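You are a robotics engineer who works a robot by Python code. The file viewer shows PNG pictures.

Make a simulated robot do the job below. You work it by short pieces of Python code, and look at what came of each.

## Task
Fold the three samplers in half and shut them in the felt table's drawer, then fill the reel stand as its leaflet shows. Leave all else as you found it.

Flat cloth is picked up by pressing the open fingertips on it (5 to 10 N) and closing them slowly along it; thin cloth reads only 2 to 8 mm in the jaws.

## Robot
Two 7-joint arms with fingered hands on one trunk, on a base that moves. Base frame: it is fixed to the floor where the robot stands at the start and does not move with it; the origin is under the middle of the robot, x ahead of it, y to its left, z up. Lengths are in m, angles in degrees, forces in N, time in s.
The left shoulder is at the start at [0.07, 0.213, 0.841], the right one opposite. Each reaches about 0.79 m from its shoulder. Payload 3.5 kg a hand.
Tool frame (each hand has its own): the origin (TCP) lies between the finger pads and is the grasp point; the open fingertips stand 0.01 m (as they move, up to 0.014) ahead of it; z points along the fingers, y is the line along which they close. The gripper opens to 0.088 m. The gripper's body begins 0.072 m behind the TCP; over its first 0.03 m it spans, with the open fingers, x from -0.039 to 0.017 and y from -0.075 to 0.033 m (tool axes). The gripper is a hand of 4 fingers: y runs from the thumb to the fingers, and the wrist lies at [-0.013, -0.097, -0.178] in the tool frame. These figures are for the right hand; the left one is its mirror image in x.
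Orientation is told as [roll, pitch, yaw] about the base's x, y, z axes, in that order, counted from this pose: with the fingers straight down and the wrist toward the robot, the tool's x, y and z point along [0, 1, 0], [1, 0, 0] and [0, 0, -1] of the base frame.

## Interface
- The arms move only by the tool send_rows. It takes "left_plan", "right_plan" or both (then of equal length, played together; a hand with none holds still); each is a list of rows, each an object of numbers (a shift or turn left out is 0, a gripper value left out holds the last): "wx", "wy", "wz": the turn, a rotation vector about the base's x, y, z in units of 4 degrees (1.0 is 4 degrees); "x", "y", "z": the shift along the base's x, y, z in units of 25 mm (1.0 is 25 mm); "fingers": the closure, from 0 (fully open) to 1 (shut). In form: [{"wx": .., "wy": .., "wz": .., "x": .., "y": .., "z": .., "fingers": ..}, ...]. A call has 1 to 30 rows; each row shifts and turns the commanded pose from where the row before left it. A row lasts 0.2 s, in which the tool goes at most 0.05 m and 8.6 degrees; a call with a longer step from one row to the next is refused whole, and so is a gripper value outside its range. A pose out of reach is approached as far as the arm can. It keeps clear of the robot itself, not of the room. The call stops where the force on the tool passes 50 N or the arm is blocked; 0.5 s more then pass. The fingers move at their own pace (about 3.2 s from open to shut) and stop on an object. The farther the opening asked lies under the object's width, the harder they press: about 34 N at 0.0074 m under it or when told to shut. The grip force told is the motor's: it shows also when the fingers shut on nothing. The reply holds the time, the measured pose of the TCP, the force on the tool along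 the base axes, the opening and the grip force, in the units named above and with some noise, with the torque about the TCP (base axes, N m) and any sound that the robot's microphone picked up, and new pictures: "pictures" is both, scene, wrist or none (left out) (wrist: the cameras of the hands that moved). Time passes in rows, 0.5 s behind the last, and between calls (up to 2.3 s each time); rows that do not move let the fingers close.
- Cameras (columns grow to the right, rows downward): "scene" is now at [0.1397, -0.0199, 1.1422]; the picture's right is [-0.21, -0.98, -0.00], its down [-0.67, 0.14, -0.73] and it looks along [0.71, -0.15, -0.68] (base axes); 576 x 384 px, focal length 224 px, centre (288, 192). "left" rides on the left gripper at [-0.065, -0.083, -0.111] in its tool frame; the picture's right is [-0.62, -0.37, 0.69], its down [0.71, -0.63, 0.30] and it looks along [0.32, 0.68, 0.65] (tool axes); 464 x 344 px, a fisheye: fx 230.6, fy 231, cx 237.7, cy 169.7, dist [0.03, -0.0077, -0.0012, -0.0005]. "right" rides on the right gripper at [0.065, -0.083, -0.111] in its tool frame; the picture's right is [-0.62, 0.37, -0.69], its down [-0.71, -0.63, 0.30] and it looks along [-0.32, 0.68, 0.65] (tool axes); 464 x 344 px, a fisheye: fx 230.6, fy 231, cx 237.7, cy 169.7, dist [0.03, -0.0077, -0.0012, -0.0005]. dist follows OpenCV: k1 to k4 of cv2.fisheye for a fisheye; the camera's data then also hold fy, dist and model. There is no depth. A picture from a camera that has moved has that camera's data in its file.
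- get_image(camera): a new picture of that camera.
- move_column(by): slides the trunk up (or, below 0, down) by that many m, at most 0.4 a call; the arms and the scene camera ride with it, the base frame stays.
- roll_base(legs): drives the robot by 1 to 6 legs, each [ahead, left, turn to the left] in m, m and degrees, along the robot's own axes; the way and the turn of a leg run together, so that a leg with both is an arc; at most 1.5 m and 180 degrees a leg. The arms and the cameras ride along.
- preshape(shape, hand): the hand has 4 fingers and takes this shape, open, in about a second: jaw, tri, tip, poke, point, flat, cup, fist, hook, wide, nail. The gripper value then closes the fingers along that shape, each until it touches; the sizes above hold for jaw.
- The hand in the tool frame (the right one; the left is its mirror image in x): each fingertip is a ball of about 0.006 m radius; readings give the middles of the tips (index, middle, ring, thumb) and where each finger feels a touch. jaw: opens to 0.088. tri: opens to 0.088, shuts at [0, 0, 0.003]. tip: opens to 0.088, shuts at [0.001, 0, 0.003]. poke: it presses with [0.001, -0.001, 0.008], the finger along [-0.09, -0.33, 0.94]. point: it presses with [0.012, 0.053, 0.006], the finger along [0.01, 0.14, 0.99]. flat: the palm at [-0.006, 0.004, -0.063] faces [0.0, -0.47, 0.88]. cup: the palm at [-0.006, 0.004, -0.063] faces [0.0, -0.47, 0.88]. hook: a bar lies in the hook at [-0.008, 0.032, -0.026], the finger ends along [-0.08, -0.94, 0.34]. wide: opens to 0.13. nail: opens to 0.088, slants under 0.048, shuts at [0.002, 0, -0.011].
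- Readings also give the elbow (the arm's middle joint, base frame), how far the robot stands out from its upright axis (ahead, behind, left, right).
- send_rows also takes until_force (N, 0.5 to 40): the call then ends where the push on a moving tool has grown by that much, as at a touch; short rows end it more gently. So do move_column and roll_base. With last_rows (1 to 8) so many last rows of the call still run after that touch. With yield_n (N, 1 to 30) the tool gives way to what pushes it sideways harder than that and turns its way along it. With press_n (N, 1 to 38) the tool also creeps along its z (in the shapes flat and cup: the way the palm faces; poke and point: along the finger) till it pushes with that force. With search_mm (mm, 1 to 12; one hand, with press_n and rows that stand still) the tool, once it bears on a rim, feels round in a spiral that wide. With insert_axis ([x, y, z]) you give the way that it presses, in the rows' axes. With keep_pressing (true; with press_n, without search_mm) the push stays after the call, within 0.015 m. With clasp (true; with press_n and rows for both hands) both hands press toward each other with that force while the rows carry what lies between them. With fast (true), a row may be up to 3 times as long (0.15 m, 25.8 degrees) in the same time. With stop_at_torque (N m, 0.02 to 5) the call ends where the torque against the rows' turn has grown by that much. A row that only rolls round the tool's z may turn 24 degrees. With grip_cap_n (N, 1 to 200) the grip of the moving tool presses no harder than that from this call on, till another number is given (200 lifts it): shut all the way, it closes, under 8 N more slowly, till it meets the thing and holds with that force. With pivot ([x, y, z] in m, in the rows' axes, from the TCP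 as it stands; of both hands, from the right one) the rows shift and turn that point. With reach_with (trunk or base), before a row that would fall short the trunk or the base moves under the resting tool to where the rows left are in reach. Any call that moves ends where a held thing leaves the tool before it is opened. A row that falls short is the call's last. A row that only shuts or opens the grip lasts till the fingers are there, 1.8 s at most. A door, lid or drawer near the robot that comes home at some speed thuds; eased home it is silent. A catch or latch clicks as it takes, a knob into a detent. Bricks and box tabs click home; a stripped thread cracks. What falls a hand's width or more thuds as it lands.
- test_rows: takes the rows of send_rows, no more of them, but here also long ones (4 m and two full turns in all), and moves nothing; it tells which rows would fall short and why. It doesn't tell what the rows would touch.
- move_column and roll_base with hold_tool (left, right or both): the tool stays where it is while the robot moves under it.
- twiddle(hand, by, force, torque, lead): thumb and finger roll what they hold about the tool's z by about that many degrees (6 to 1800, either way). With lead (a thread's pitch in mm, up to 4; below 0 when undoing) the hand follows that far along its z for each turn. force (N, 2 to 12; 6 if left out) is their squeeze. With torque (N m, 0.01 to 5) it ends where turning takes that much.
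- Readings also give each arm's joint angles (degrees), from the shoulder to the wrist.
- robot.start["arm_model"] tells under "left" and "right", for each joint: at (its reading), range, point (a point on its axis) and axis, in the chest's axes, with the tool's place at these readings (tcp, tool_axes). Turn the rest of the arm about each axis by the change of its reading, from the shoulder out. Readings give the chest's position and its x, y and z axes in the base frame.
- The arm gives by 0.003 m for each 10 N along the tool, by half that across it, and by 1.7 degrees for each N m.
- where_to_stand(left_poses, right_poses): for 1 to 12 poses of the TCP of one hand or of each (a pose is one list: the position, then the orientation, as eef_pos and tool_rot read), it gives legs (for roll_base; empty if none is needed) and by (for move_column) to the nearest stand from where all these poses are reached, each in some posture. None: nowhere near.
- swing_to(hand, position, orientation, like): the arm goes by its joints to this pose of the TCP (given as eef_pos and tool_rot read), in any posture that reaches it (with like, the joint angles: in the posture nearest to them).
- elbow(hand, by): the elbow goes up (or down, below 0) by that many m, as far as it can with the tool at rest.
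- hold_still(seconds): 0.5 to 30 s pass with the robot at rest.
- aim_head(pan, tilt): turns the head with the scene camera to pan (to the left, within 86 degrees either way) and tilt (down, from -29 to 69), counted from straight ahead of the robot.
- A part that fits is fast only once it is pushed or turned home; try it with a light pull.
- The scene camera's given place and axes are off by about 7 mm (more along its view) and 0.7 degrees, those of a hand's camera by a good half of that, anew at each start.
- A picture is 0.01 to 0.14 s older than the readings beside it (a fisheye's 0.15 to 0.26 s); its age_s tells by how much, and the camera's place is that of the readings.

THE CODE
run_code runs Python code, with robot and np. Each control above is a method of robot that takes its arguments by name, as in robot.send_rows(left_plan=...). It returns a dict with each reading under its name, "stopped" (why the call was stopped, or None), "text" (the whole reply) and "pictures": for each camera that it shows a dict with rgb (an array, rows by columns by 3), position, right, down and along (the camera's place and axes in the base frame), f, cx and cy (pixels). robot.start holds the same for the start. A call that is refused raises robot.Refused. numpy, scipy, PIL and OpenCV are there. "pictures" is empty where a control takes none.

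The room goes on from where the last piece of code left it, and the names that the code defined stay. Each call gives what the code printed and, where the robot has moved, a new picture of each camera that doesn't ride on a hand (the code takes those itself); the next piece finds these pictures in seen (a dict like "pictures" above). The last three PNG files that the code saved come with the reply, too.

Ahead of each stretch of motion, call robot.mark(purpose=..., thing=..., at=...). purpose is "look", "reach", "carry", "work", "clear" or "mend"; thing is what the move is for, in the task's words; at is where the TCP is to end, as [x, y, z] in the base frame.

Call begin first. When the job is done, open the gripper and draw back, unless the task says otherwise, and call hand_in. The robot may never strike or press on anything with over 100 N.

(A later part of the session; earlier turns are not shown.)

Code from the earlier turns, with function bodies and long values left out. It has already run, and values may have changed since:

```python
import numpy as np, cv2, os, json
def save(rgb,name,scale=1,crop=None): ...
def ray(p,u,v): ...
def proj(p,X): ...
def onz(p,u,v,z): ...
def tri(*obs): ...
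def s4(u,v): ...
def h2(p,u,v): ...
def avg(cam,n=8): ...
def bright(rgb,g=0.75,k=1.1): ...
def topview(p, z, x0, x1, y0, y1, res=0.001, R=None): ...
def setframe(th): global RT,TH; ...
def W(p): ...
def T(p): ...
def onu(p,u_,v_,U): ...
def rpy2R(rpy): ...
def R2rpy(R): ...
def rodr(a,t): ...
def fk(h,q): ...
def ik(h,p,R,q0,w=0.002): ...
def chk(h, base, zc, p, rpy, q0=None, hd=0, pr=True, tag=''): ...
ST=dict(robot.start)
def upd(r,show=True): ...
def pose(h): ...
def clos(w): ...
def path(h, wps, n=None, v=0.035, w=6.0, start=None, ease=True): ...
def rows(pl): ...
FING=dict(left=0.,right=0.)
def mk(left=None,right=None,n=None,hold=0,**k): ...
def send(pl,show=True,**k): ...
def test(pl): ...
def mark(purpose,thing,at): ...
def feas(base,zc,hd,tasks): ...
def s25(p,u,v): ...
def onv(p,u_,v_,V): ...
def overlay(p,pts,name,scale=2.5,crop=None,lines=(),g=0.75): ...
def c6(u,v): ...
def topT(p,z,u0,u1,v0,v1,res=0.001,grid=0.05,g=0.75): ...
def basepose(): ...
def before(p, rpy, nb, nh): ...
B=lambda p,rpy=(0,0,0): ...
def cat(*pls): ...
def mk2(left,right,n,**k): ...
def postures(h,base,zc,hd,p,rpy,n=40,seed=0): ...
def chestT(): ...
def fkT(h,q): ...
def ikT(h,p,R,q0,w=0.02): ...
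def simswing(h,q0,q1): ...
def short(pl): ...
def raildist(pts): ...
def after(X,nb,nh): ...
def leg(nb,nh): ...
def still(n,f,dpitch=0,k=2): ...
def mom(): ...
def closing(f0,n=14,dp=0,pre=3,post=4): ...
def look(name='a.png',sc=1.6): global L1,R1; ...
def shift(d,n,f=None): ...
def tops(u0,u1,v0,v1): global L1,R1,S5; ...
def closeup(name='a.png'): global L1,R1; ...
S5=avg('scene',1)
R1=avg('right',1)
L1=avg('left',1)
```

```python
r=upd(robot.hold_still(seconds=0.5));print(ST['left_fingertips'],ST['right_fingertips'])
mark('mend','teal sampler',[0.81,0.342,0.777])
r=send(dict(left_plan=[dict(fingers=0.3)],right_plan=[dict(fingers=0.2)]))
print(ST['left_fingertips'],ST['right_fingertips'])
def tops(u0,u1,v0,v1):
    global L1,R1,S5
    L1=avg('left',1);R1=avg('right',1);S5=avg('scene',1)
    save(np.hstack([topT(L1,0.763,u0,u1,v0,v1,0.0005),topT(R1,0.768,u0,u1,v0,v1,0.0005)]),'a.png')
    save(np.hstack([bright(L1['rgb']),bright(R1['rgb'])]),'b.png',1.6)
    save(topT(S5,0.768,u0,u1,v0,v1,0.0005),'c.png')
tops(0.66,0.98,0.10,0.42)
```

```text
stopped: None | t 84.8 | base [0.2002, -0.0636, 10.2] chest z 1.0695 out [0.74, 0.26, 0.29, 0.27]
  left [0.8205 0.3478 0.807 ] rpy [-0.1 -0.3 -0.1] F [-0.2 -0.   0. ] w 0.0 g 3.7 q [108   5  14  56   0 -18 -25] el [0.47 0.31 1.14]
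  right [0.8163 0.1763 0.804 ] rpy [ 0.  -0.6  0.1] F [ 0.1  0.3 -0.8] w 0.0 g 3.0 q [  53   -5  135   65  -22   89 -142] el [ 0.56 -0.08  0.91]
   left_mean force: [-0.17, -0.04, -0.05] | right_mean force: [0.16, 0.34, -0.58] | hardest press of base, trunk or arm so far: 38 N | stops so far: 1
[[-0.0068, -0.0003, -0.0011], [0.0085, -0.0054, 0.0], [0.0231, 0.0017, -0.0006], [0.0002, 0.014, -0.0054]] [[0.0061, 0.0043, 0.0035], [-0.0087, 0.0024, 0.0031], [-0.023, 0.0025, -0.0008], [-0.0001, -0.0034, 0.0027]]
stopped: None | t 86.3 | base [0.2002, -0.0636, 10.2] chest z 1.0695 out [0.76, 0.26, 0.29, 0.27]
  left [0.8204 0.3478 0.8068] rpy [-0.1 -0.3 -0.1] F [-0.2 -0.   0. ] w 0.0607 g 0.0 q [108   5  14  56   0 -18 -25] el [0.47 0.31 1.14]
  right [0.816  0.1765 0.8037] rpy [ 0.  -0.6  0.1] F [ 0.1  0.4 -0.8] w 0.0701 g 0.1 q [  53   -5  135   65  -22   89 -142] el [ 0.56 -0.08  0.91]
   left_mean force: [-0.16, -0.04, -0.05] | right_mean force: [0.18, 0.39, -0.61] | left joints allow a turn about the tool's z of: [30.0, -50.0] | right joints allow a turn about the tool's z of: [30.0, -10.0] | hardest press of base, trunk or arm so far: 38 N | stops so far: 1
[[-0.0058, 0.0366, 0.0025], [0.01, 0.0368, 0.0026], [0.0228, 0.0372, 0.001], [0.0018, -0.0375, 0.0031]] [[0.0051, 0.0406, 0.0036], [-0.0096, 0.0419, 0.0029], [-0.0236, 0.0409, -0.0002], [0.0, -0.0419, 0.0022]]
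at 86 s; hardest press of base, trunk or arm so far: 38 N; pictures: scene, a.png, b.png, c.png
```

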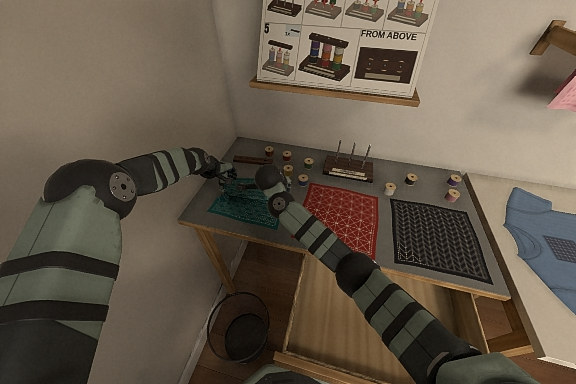

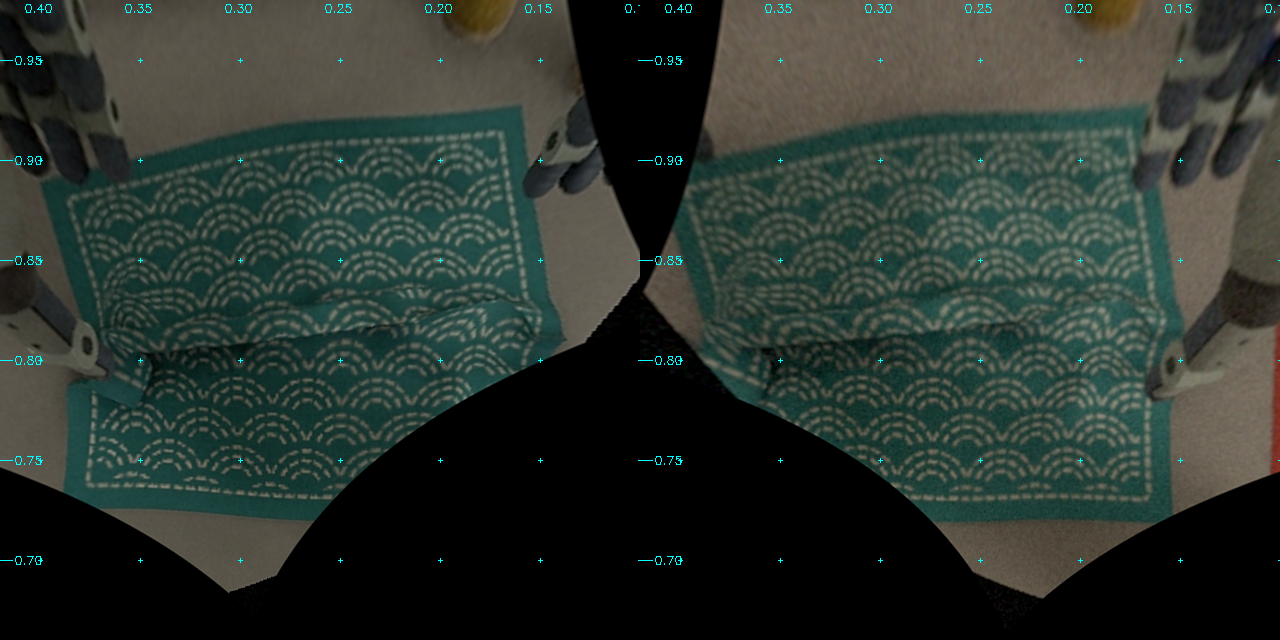

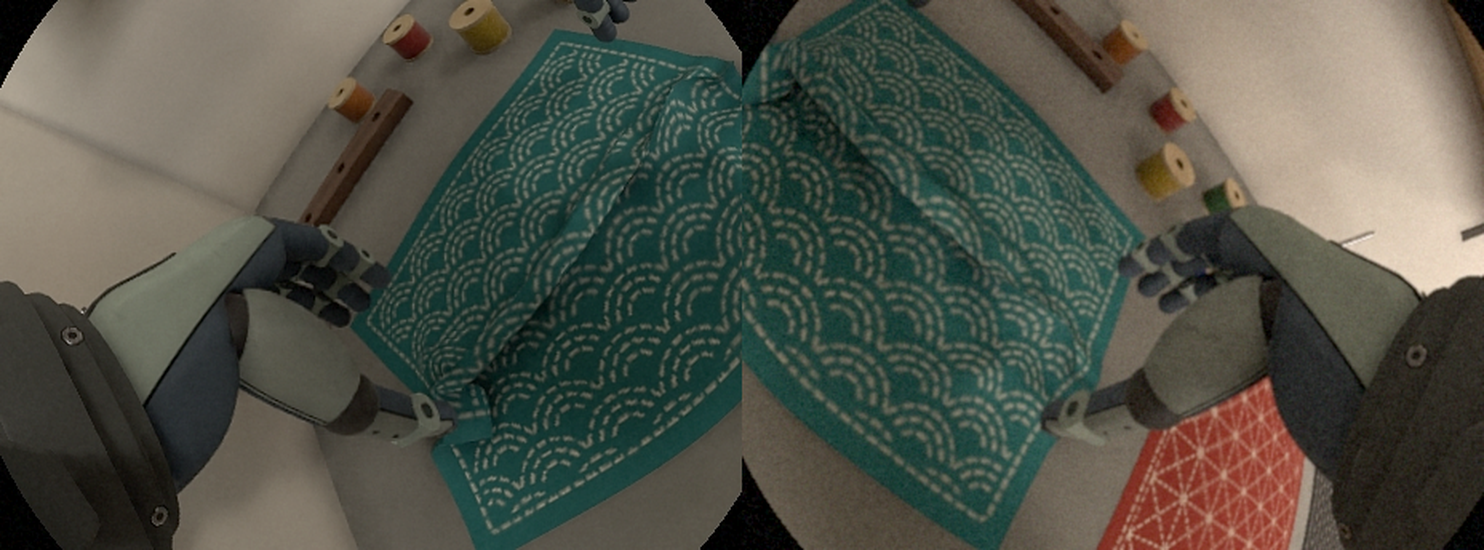

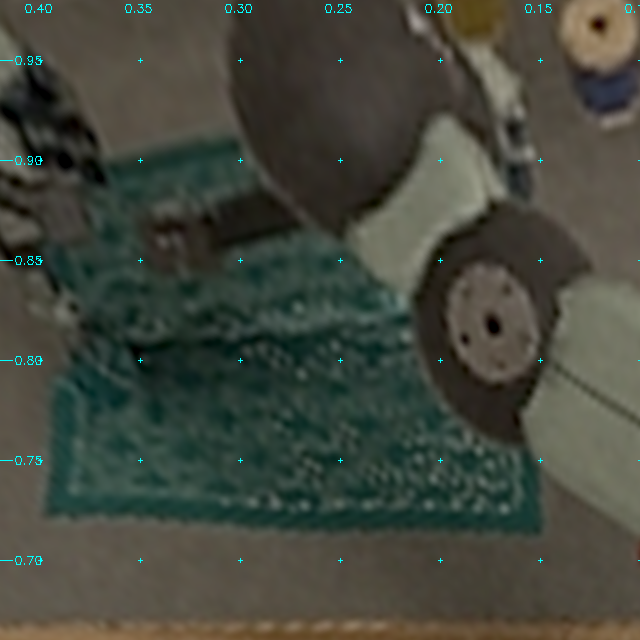

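```python
mark('mend','teal sampler',[0.812,0.346,0.772])
r=send(mk(left=[([0.812,0.346,0.777],[0,-0.2,0],0.3)],right=[([0.8235,0.177,0.782],[0,-0.3,0],0.2)],n=4,ease=False) if not FING.update(left=0.3,right=0.2) else None,show=False)
r=send(dict(left_plan=still(5,0.3),right_plan=still(5,0.2)),press_n=8)
mom()
r=send(dict(left_plan=still(24,1.0),right_plan=still(24,1.0)),press_n=8,grip_cap_n=7.5)
mom();print(ST['left_fingertips'],ST['right_fingertips'])
tops(0.66,0.98,0.10,0.42);closeup('c.png')
```

```text
stopped: None | t 89.1 | base [0.2002, -0.0636, 10.2] chest z 1.0697 out [0.76, 0.26, 0.29, 0.27]
  left [0.8123 0.3461 0.7704] rpy [ 0.2 -0.8  0.1] F [-0.4  1.2  8.6] w 0.0599 g 0.1 q [104   5  14  56  -1 -14 -25] el [0.47 0.31 1.11]
  right [0.8237 0.1777 0.7757] rpy [ 0.2 -1.2  0.1] F [-0.4 -0.9  8.4] w 0.0685 g 0.1 q [  51   -6  135   59  -21   82 -140] el [ 0.56 -0.07  0.9 ]
   left_mean force: [0.08, 0.53, 3.99] | right_mean force: [-0.11, -0.18, 4.26] | left joints allow a turn about the tool's z of: [30.0, -50.0] | right joints allow a turn about the tool's z of: [30.0, -10.0] | hardest press of base, trunk or arm so far: 38 N | stops so far: 1
left M [ 0.0642 -0.0193  0.04  ] contact u 0.003 v 0.007
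right M [-0.0674 -0.2553  0.    ] contact u 0.031 v -0.008
stopped: None | t 96.0 | base [0.2002, -0.0636, 10.2] chest z 1.0697 out [0.74, 0.26, 0.29, 0.27]
  left [0.8148 0.346  0.771 ] rpy [ 0.2 -1.   0. ] F [3.  0.6 7.7] w 0.0052 g 7.8 q [104   5  14  56  -1 -14 -25] el [0.47 0.31 1.11]
  right [0.8264 0.1776 0.776 ] rpy [ 0.3 -1.3  0.2] F [5.1 0.9 9.2] w 0.0167 g 7.1 q [  52   -6  136   59  -21   82 -140] el [ 0.56 -0.07  0.9 ]
   left_mean force: [3.34, -0.19, 7.95] | right_mean force: [4.32, 0.35, 7.86] | left joints allow a turn about the tool's z of: [30.0, -50.0] | right joints allow a turn about the tool's z of: [30.0, -10.0] | hardest press of base, trunk or arm so far: 38 N | stops so far: 1
left M [ 0.0792 -0.0472 -0.02  ] contact u 0.003 v 0.010
right M [-0.138  -0.2574  0.02  ] contact u 0.023 v -0.015
[[-0.0052, 0.0079, 0.0033], [0.009, 0.0047, 0.0025], [0.023, 0.0023, 0.0], [-0.0012, -0.005, 0.0005]] [[0.0056, 0.0059, 0.0007], [-0.0095, 0.0167, 0.0029], [-0.0238, 0.0067, 0.0004], [0.0012, -0.0073, 0.0]]
at 96 s; hardest press of base, trunk or arm so far: 38 N; pictures: scene, a.png, b.png, c.png
```

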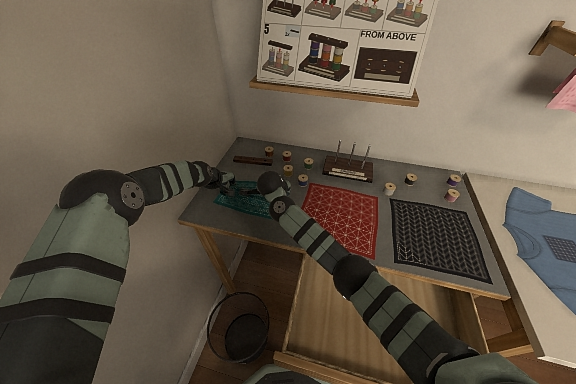

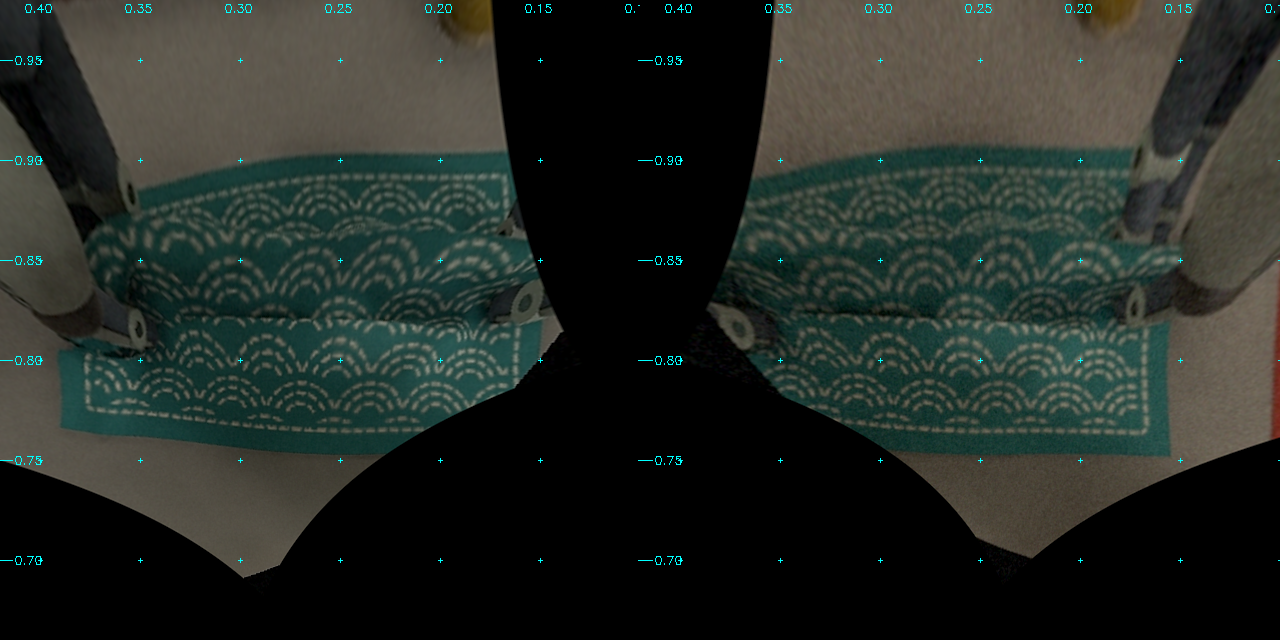

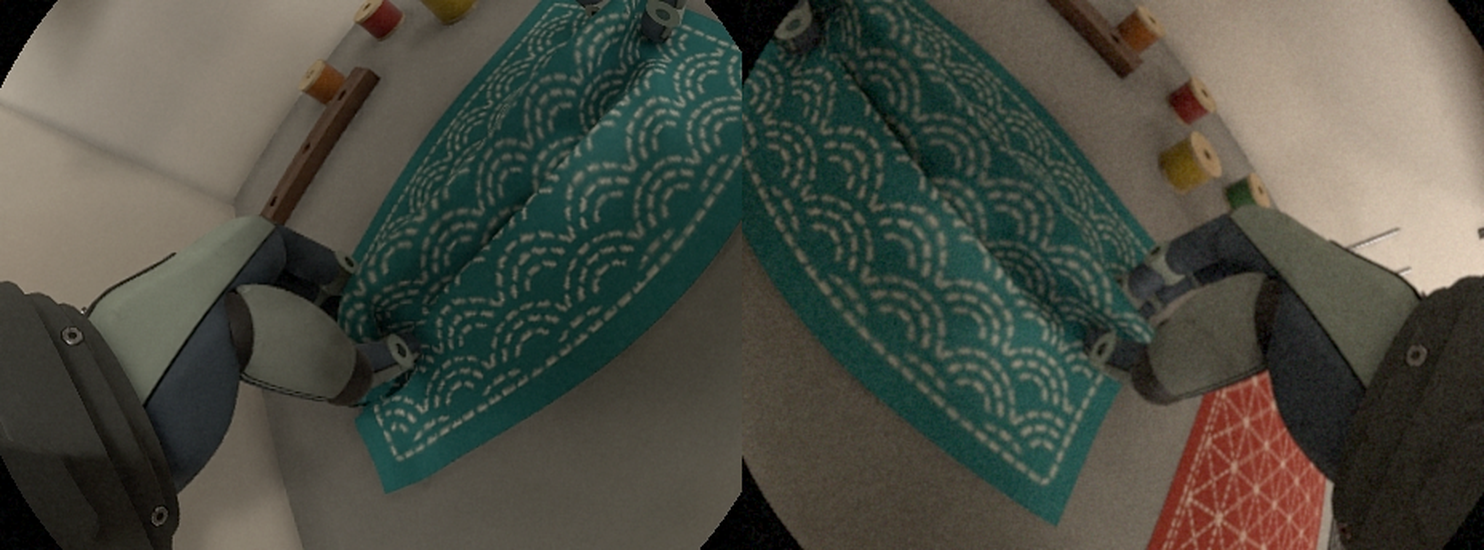

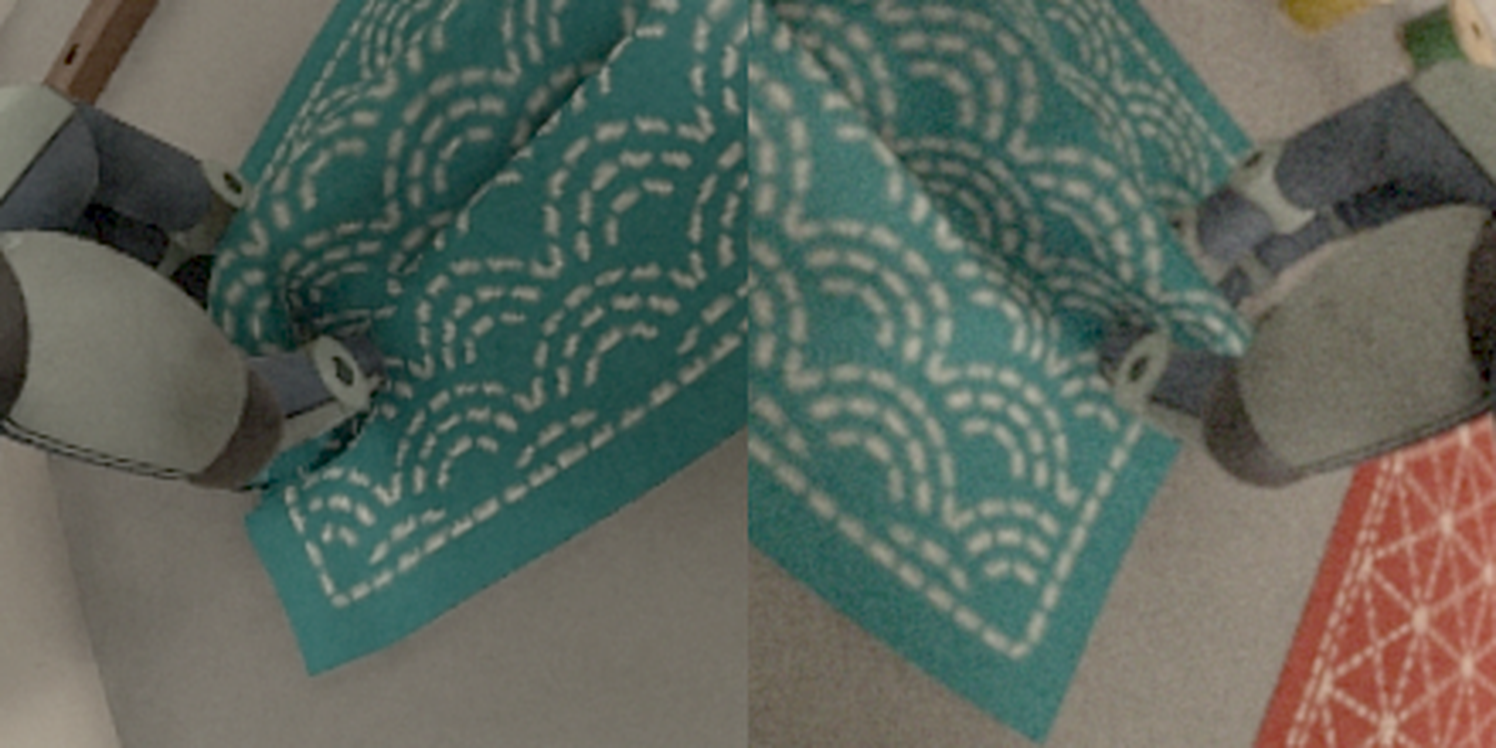

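```python
mark('work','teal sampler',[0.818,0.346,0.812])
pl=dict(left_plan=shift([0,0,0.004],2,1.0)+still(3,1.0)+shift([0.002,0,0.038],7,1.0),right_plan=shift([0,0,0.004],2,1.0)+still(3,1.0)+shift([-0.004,0,0.038],7,1.0))
r=send(pl);print(ST['left_fingertips'],ST['right_fingertips'])
closeup('a.png');save(np.hstack([bright(L1['rgb']),bright(R1['rgb'])]),'b.png',1.6)
```

```text
stopped: None | t 98.8 | base [0.2002, -0.0636, 10.2] chest z 1.0696 out [0.74, 0.26, 0.29, 0.27]
  left [0.8136 0.3459 0.8065] rpy [-0.1 -0.3 -0.1] F [ 0.   0.  -0.1] w 0.0049 g 7.7 q [110   5  14  59   0 -16 -24] el [0.47 0.31 1.14]
  right [0.8194 0.1768 0.8118] rpy [ 0.  -0.5  0.1] F [ 0.   0.5 -0.7] w 0.0064 g 7.7 q [  54   -5  136   65  -20   89 -141] el [ 0.57 -0.07  0.91]
   left joints allow a turn about the tool's z of: [30.0, -50.0] | right joints allow a turn about the tool's z of: [30.0, -10.0] | hardest press of base, trunk or arm so far: 38 N | stops so far: 1
[[-0.0049, 0.0072, 0.0019], [0.0084, 0.0053, 0.0034], [0.023, 0.0023, 0.0], [-0.0012, -0.005, 0.0005]] [[0.0049, 0.0052, 0.0035], [-0.0086, 0.0068, 0.0018], [-0.023, 0.0029, 0.0002], [-0.0001, -0.0066, 0.0011]]
at 99 s; hardest press of base, trunk or arm so far: 38 N; pictures: scene, a.png, b.png
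```

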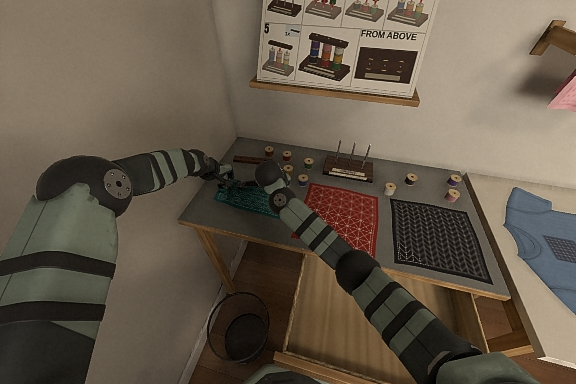

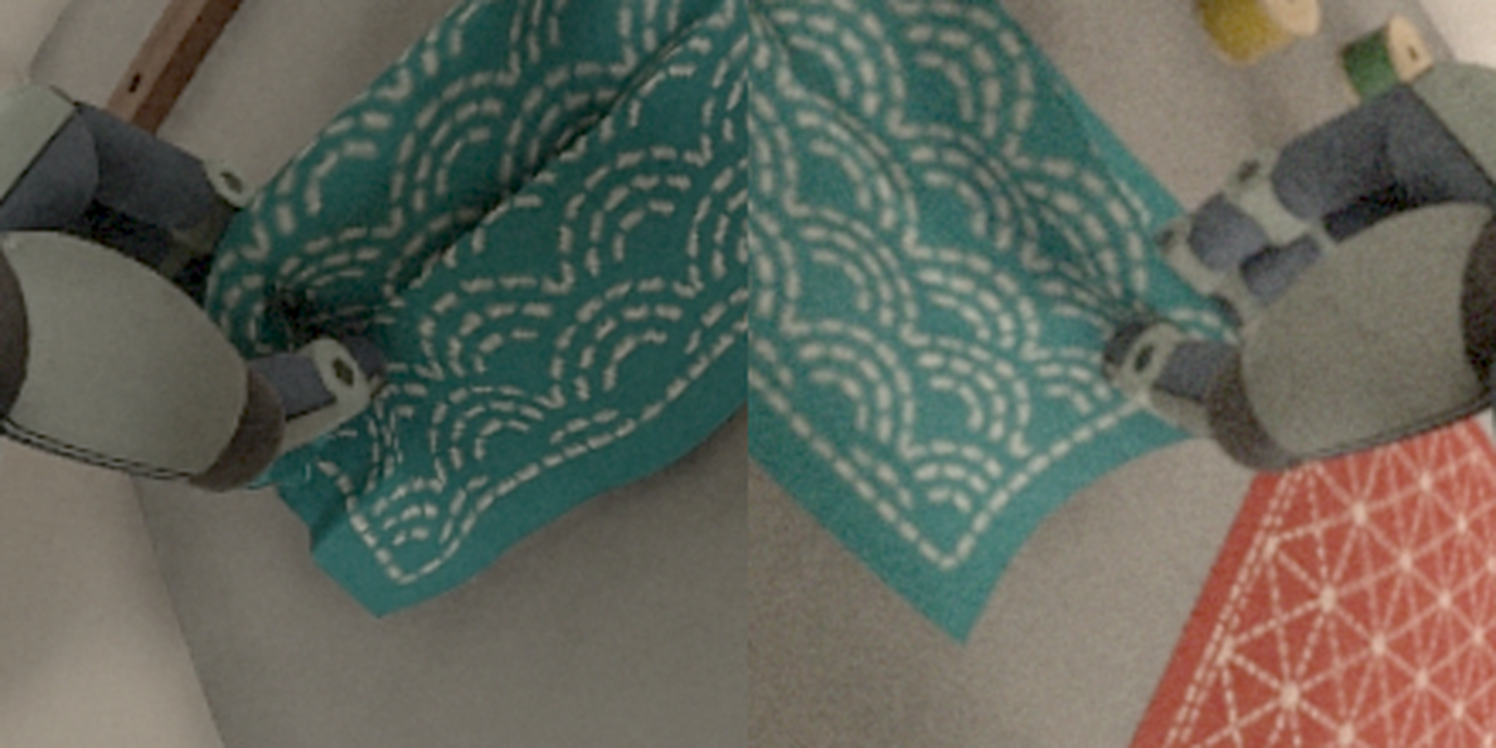

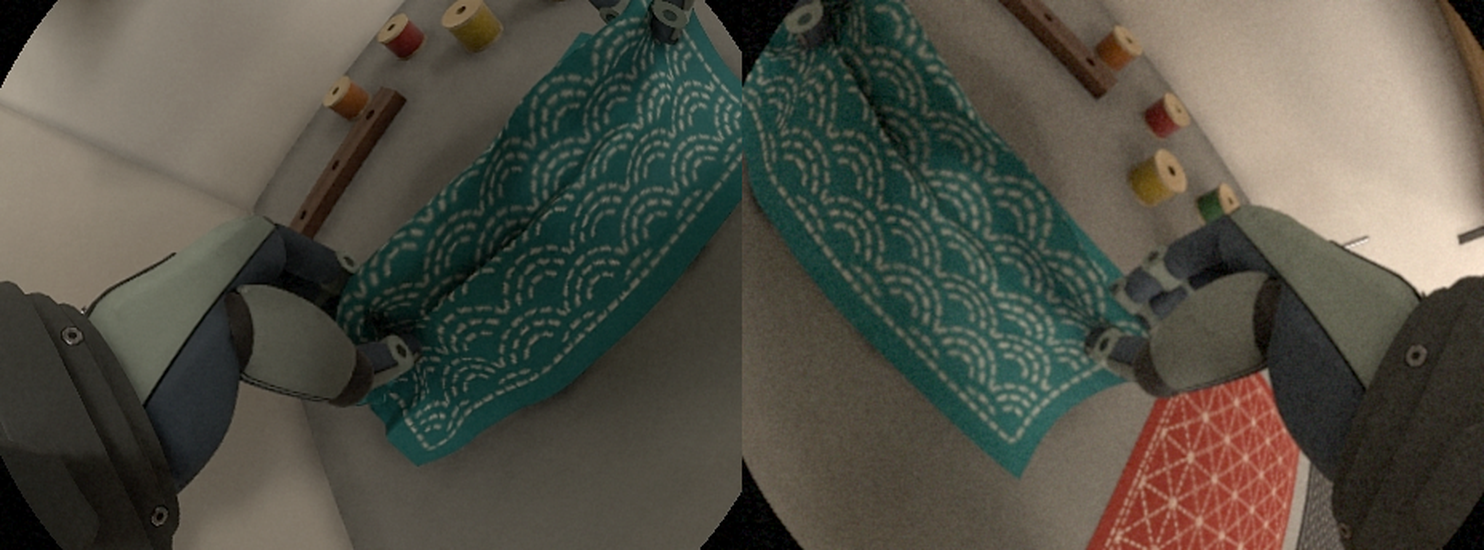

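```python
FING.update(left=1.0,right=1.0)
mark('carry','teal sampler',[0.795,0.345,0.885])
r=send(mk(left=[([0.808,0.346,0.85],None,1.0),([0.795,0.345,0.885],[0,-4,0],1.0)],right=[([0.812,0.176,0.855],None,1.0),([0.797,0.174,0.89],[0,-4,0],1.0)],v=0.015))
closeup('a.png');save(np.hstack([bright(L1['rgb']),bright(R1['rgb'])]),'b.png',1.6)
S5=avg('scene',1);save(bright(S5['rgb']),'c.png',6,(170,120,330,250))
def laydown(vc,sp,un=0.54,zf=0.645,hang=0.072):
    out={}
    for h,s,dz in(('left',1,-0.005),('right',-1,0)):
        v=vc+s*sp/2
        out[h]=[([0.645,v,0.83+dz],[0,-22,0],1.0),([0.635,v,zf+hang+0.018+dz],[0,-25,0],1.0),([0.60,v,zf+hang-0.008+dz],[0,-20,0],1.0),([un+0.022,v,zf+0.04+dz],[0,-12,0],1.0),([un,v,zf+0.02+dz],[0,-8,0],1.0)]
    return out
for NB,NH in[((0.16,-0.07),0),((0.13,-0.08),0)]:
    ld=laydown(-0.10,0.171)
    w={h:[(*B(p,rp),f) for p,rp,f in ld[h]+[([0.49,ld[h][0][0][1],0.70],[0,0,0],1.0)]] for h in ld}
    print(NB,short(mk(**w,v=0.03)))
```

```text
stopped: None | t 101.0 | base [0.2002, -0.0636, 10.2] chest z 1.0696 out [0.72, 0.26, 0.3, 0.28]
  left [0.795  0.3456 0.8847] rpy [ 0.2 -3.8 -0.1] F [ 0.1 -0.3 -0.2] w 0.0049 g 7.2 q [124   8  13  74   0 -13 -24] el [0.43 0.31 1.21]
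  right [0.7974 0.1744 0.8901] rpy [ 0.1 -3.6  0. ] F [ 0.2  0.2 -0.9] w 0.0064 g 7.5 q [  59   -3  132   77  -19  102 -138] el [ 0.58 -0.08  0.94]
   left joints allow a turn about the tool's z of: [50.0, -50.0] | right joints allow a turn about the tool's z of: [50.0, -20.0] | hardest press of base, trunk or arm so far: 38 N | stops so far: 1
(0.16, -0.07) (0, 'every row is in reach\nleft fingertips at the last pose, as now bent (base frame): [[0.523, 0.045, 0.698], [0.519, 0.059, 0.696], [0.513, 0.072, 0.7], [0.511, 0.047, 0.699]]\nright fingertips at the last pose, as now bent (base frame): [[0.549, -0.113, 0.697], [0.554, -0.126, 0.698], [0.551, -0.141, 0.7], [0.539, -0.12, 0.699]]')
(0.13, -0.08) (0, 'every row is in reach\nleft fingertips at the last pose, as now bent (base frame): [[0.55, 0.06, 0.698], [0.546, 0.074, 0.696], [0.541, 0.087, 0.7], [0.538, 0.062, 0.699]]\nright fingertips at the last pose, as now bent (base frame): [[0.577, -0.098, 0.697], [0.581, -0.111, 0.698], [0.579, -0.126, 0.7], [0.567, -0.105, 0.699]]')
at 102 s; hardest press of base, trunk or arm so far: 38 N; pictures: scene, a.png, b.png, c.png
```

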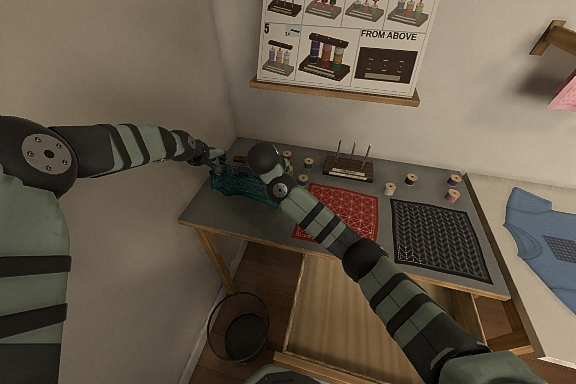

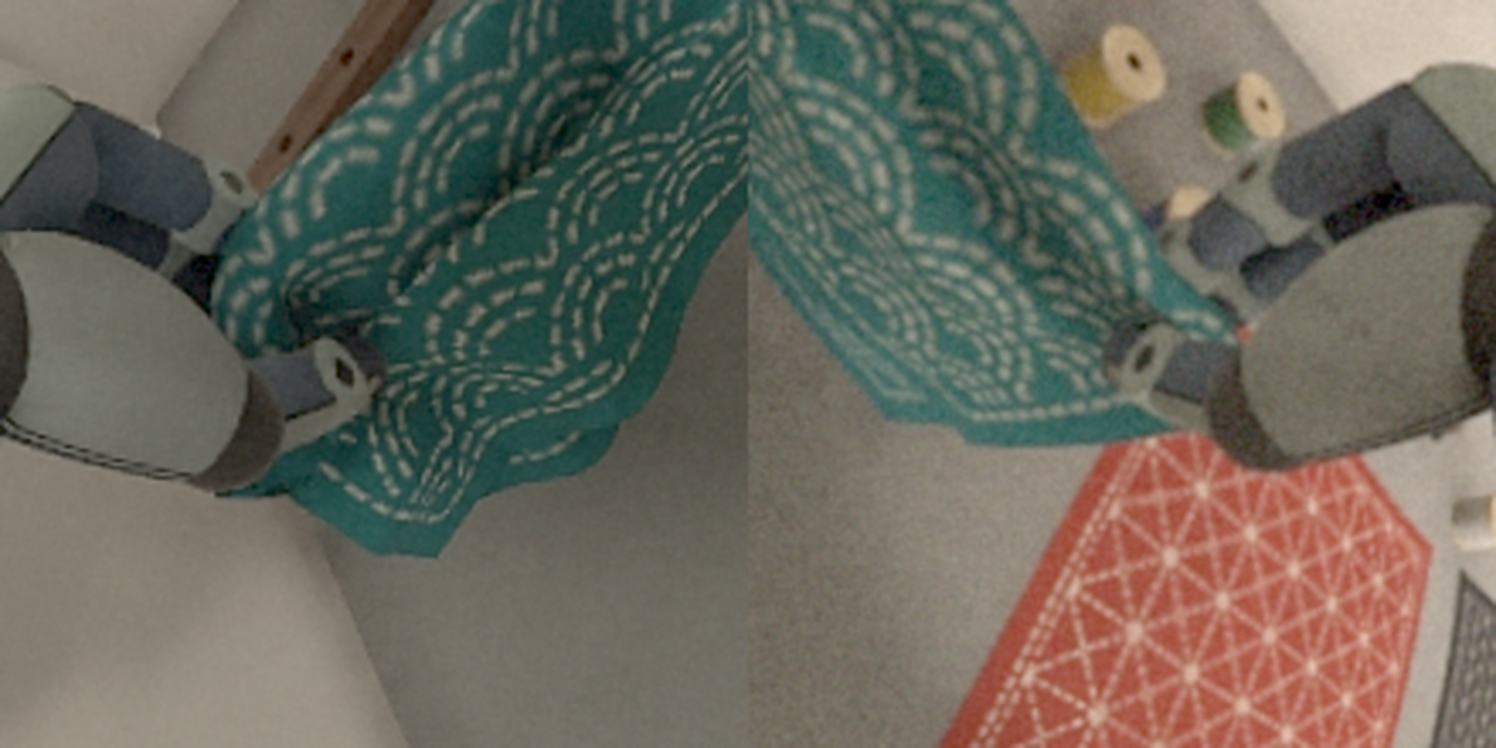

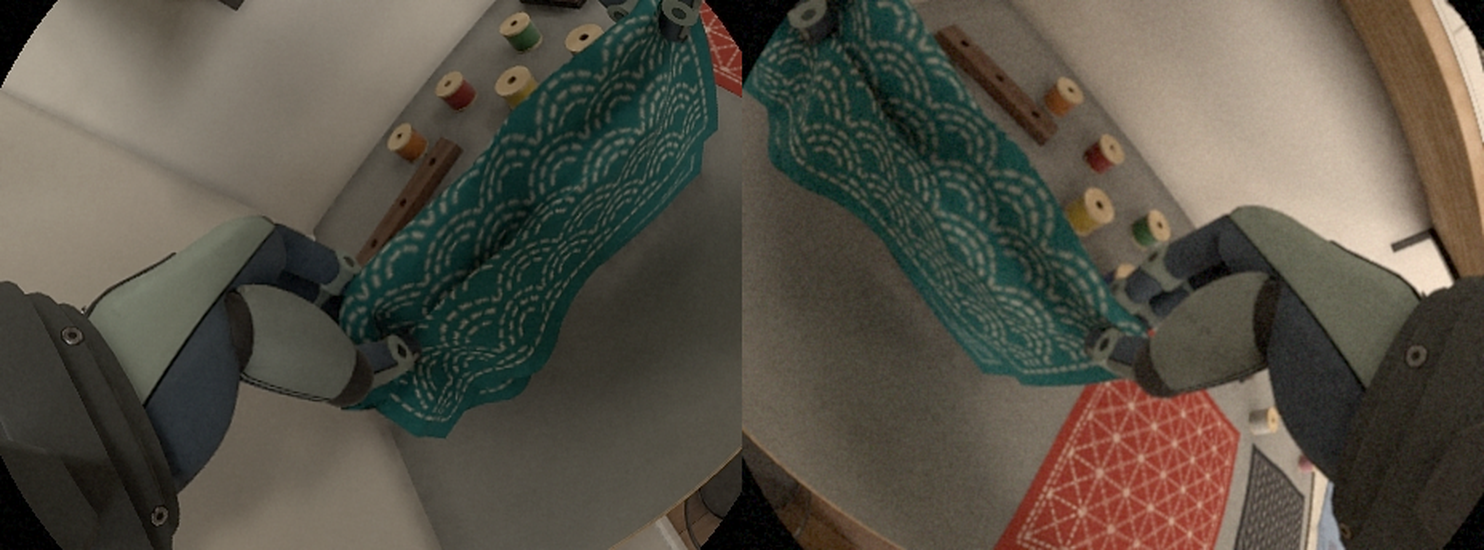

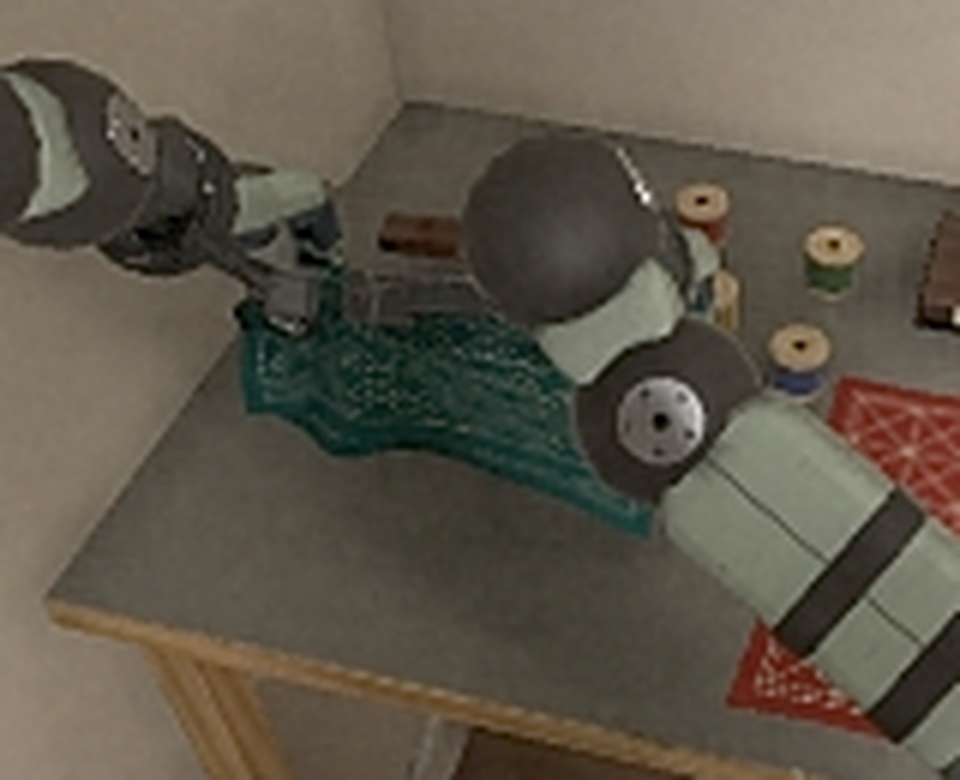

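```python
NB,NH=(0.16,-0.07),0
mark('carry','teal sampler',[0.645,-0.015,0.825])
upd(robot.roll_base(legs=[leg(NB,NH)]));print(basepose())
ld=laydown(-0.10,0.171)
pL,_=pose('left');pR,_=pose('right')
w={h:[(np.array([0.70,(ld[h][0][0][1]*2+pose(h)[0][1])/3,0.875+(0.005 if h=='right' else 0)]),[0,-15,-7],1.0),ld[h][0]] for h in ld}
pl=mk(**w,v=0.025,w=4)
n,t=short(pl);print(n,t)
if n==0:
    r=send(pl)
    closeup('a.png');save(np.hstack([bright(L1['rgb']),bright(R1['rgb'])]),'b.png',1.6)
    S5=avg('scene',2);save(bright(S5['rgb']),'c.png',2.5)
```

```text
stopped: None | t 104.0 | base [0.1472, -0.0964, -10.2] chest z 1.0695 out [0.72, 0.26, 0.3, 0.28]
  left [0.8407 0.0775 0.8857] rpy [  0.3  -3.8 -20.4] F [-0.1 -0.2  0.1] w 0.0049 g 8.0 q [124   8  13  74   0 -13 -24] el [0.49 0.17 1.21]
  right [ 0.7834 -0.0834  0.8903] rpy [  0.1  -3.7 -20.2] F [ 0.1  0.4 -0.3] w 0.0064 g 7.3 q [  59   -3  132   77  -20  102 -138] el [ 0.49 -0.25  0.93]
   hardest press of base, trunk or arm so far: 38 N | stops so far: 1
(array([ 0.1615, -0.0698]), np.float64(-0.35999999999999943))
0 every row is in reach
left fingertips at the last pose, as now bent (base frame): [[0.64, -0.131, 0.825], [0.641, -0.117, 0.823], [0.639, -0.102, 0.825], [0.629, -0.125, 0.822]]
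right fingertips at the last pose, as now bent (base frame): [[0.611, -0.288, 0.829], [0.61, -0.303, 0.83], [0.602, -0.315, 0.83], [0.599, -0.292, 0.826]]
stopped: None | t 108.1 | base [0.1471, -0.0964, -10.2] chest z 1.0697 out [0.51, 0.26, 0.28, 0.47]
  left [ 0.645  -0.0143  0.8245] rpy [  0.2 -21.9  -0.3] F [-0.3  0.   0.3] w 0.0048 g 7.6 q [126 -16  36 125  62  44  51] el [0.47 0.04 1.22]
  right [ 0.6458 -0.185   0.8298] rpy [ -0.1 -21.9   0.1] F [ 0.4  0.3 -0.5] w 0.0065 g 7.1 q [  42   44  112  132  -14   85 -120] el [ 0.39 -0.47  0.9 ]
   left joints allow a turn about the tool's z of: [10.0, -10.0] | right joints allow a turn about the tool's z of: [40.0, 0.0] | hardest press of base, trunk or arm so far: 38 N | stops so far: 1
at 108 s; hardest press of base, trunk or arm so far: 38 N; pictures: scene, a.png, b.png, c.png
```

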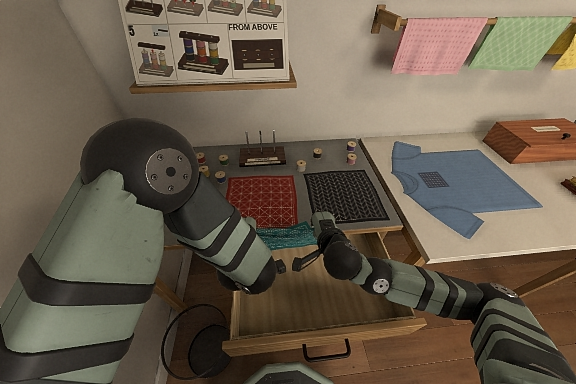

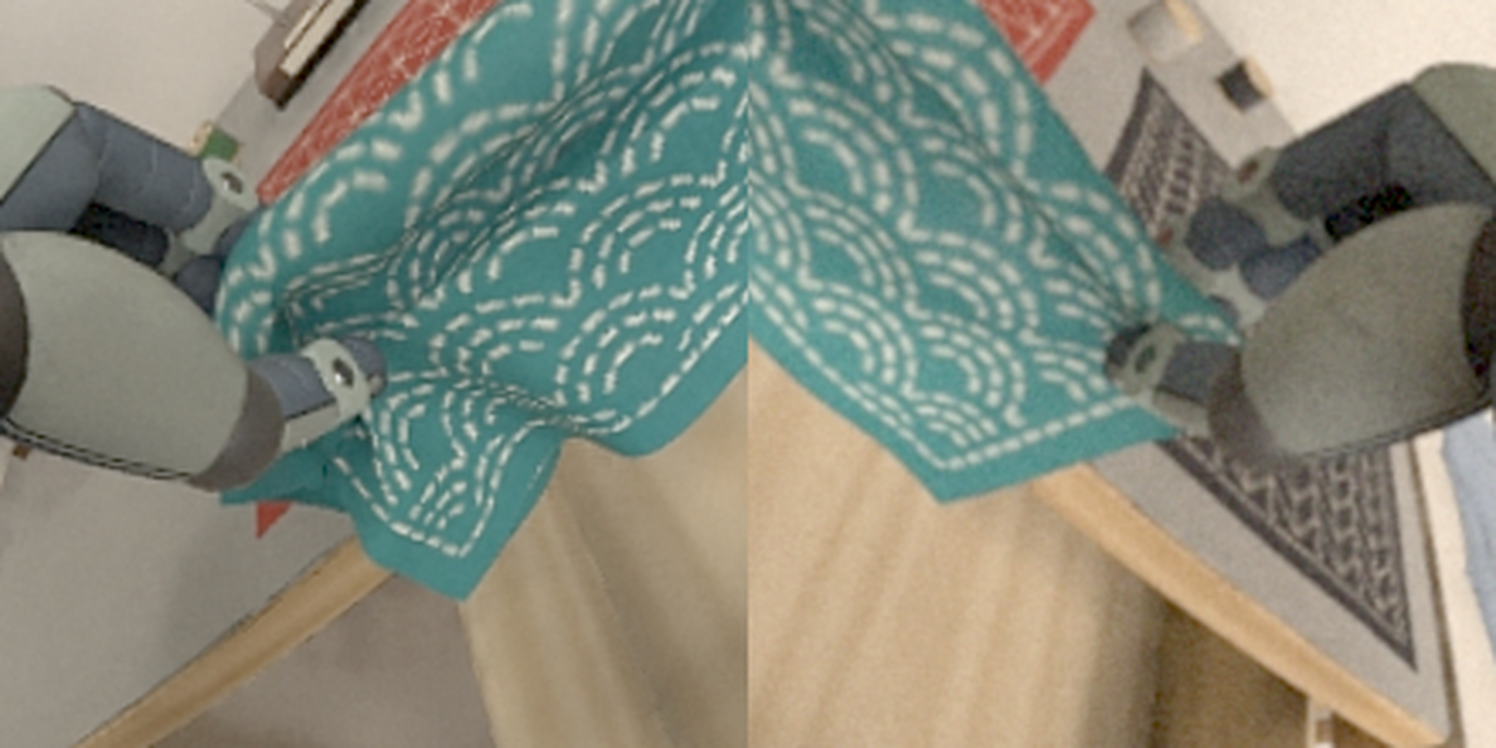

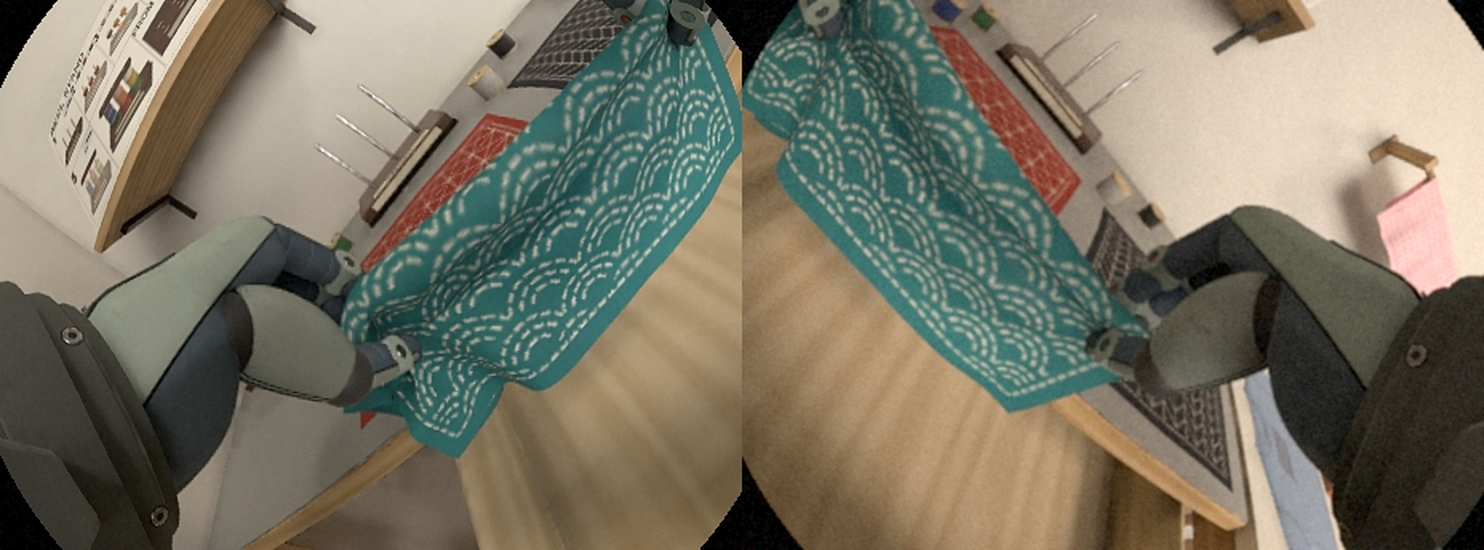

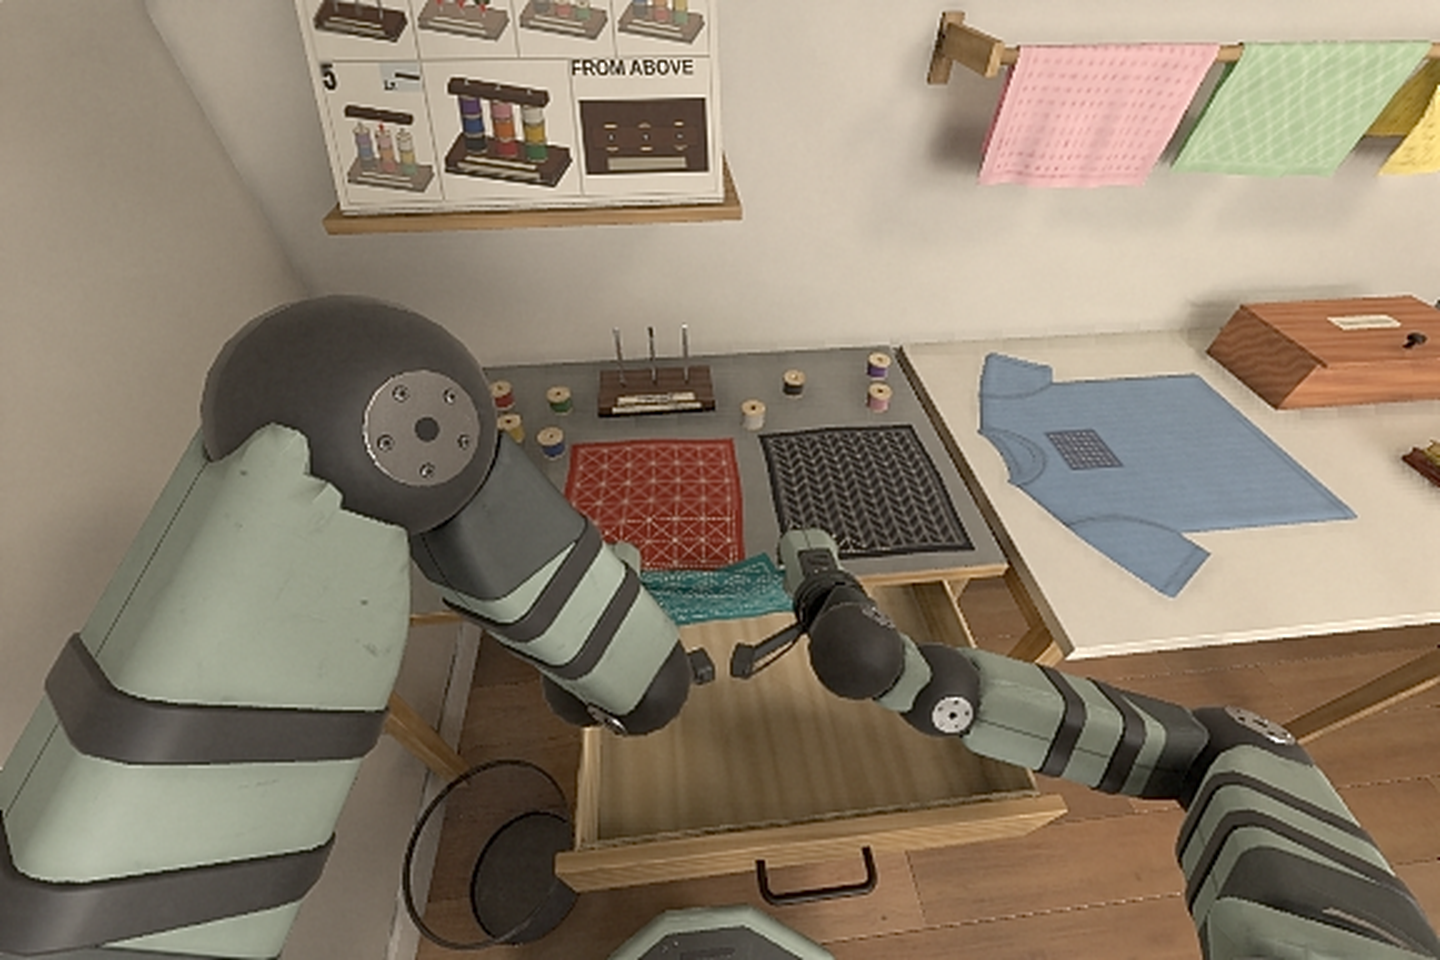

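```python
def seg(a,b,n=20): return np.linspace(a,b,n)
DL=[seg([0.668,0.47,0.767],[0.668,-0.48,0.767],60),seg([0.425,0.043,0.725],[0.68,0.043,0.725]),seg([0.425,-0.411,0.725],[0.68,-0.411,0.725]),seg([0.42,0.065,0.738],[0.42,-0.43,0.738]),seg([0.425,0.043,0.645],[0.75,0.043,0.645]),seg([0.425,-0.411,0.645],[0.75,-0.411,0.645]),seg([0.425,0.043,0.645],[0.425,-0.411,0.645])]
overlay(S5,[],'a.png',5,(200,190,450,370),DL)
overlay(L1,[],'b.png',2.2,None,DL[:2]+DL[4:5]);overlay(R1,[],'c.png',2.2,None,[DL[0],DL[2],DL[5]])
for h in('left','right'):
    q=np.array(ST[h+'_joint angles'])
    for p,rp,f in ld[h][1:]+[([0.49,ld[h][0][0][1],0.70],[0,0,0],1.0)]:
        q,e,ea,_=ikT(h,p,rp,q);P,R,pts=fkT(h,q);print(h,np.round(p,3),np.round(q),'el',np.round(pts[3],2),'w1',np.round(pts[4],2),'w2',np.round(pts[5],2))
print(short(mk(**{h:ld[h][1:] for h in ld},v=0.015)))
```

```text
left [ 0.635 -0.014  0.73 ] [100. -21.  30. 112.  81.  56.  65.] el [0.51 0.02 1.09] w1 [ 0.45 -0.06  0.89] w2 [ 0.47 -0.    0.85]
left [ 0.6   -0.014  0.704] [ 96. -21.  31. 114.  82.  55.  67.] el [0.51 0.02 1.07] w1 [ 0.43 -0.06  0.88] w2 [ 0.45 -0.    0.84]
left [ 0.562 -0.014  0.68 ] [ 95. -20.  32. 117.  78.  53.  63.] el [0.51 0.03 1.07] w1 [ 0.41 -0.05  0.88] w2 [ 0.43 -0.    0.83]
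left [ 0.54  -0.014  0.66 ] [ 92. -19.  32. 117.  75.  53.  60.] el [0.51 0.03 1.06] w1 [ 0.41 -0.05  0.87] w2 [ 0.42 -0.    0.82]
left [ 0.49  -0.014  0.7  ] [100. -19.  41. 131.  78.  44.  66.] el [0.51 0.03 1.1 ] w1 [ 0.38 -0.05  0.93] w2 [ 0.39 -0.    0.88]
right [ 0.635 -0.186  0.735] [ 91.  26.  31. 122. -36.  82. -75.] el [ 0.5  -0.4   1.05] w1 [ 0.47 -0.27  0.88] w2 [ 0.47 -0.2   0.86]
right [ 0.6   -0.186  0.709] [ 88.  26.  30. 124. -36.  83. -74.] el [ 0.5  -0.4   1.04] w1 [ 0.45 -0.27  0.86] w2 [ 0.45 -0.2   0.84]
right [ 0.562 -0.186  0.685] [ 76.  35.  42. 126. -32.  82. -85.] el [ 0.47 -0.44  0.99] w1 [ 0.43 -0.27  0.85] w2 [ 0.43 -0.2   0.84]
right [ 0.54  -0.186  0.665] [ 69.  38.  47. 126. -31.  81. -88.] el [ 0.45 -0.45  0.96] w1 [ 0.41 -0.27  0.84] w2 [ 0.42 -0.2   0.83]
right [ 0.49  -0.186  0.7  ] [  61.   43.   56.  138.  -42.   89. -108.] el [ 0.43 -0.47  0.94] w1 [ 0.37 -0.27  0.87] w2 [ 0.39 -0.2   0.88]
(0, 'every row is in reach\nleft fingertips at the last pose, as now bent (base frame): [[0.536, -0.113, 0.659], [0.537, -0.099, 0.657], [0.536, -0.084, 0.66], [0.525, -0.107, 0.658]]\nright fingertips at the last pose, as now bent (base frame): [[0.506, -0.271, 0.662], [0.505, -0.285, 0.664], [0.498, -0.298, 0.665], [0.494, -0.274, 0.663]]')
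at 108 s; hardest press of base, trunk or arm so far: 38 N; pictures: scene, a.png, b.png, c.png
```

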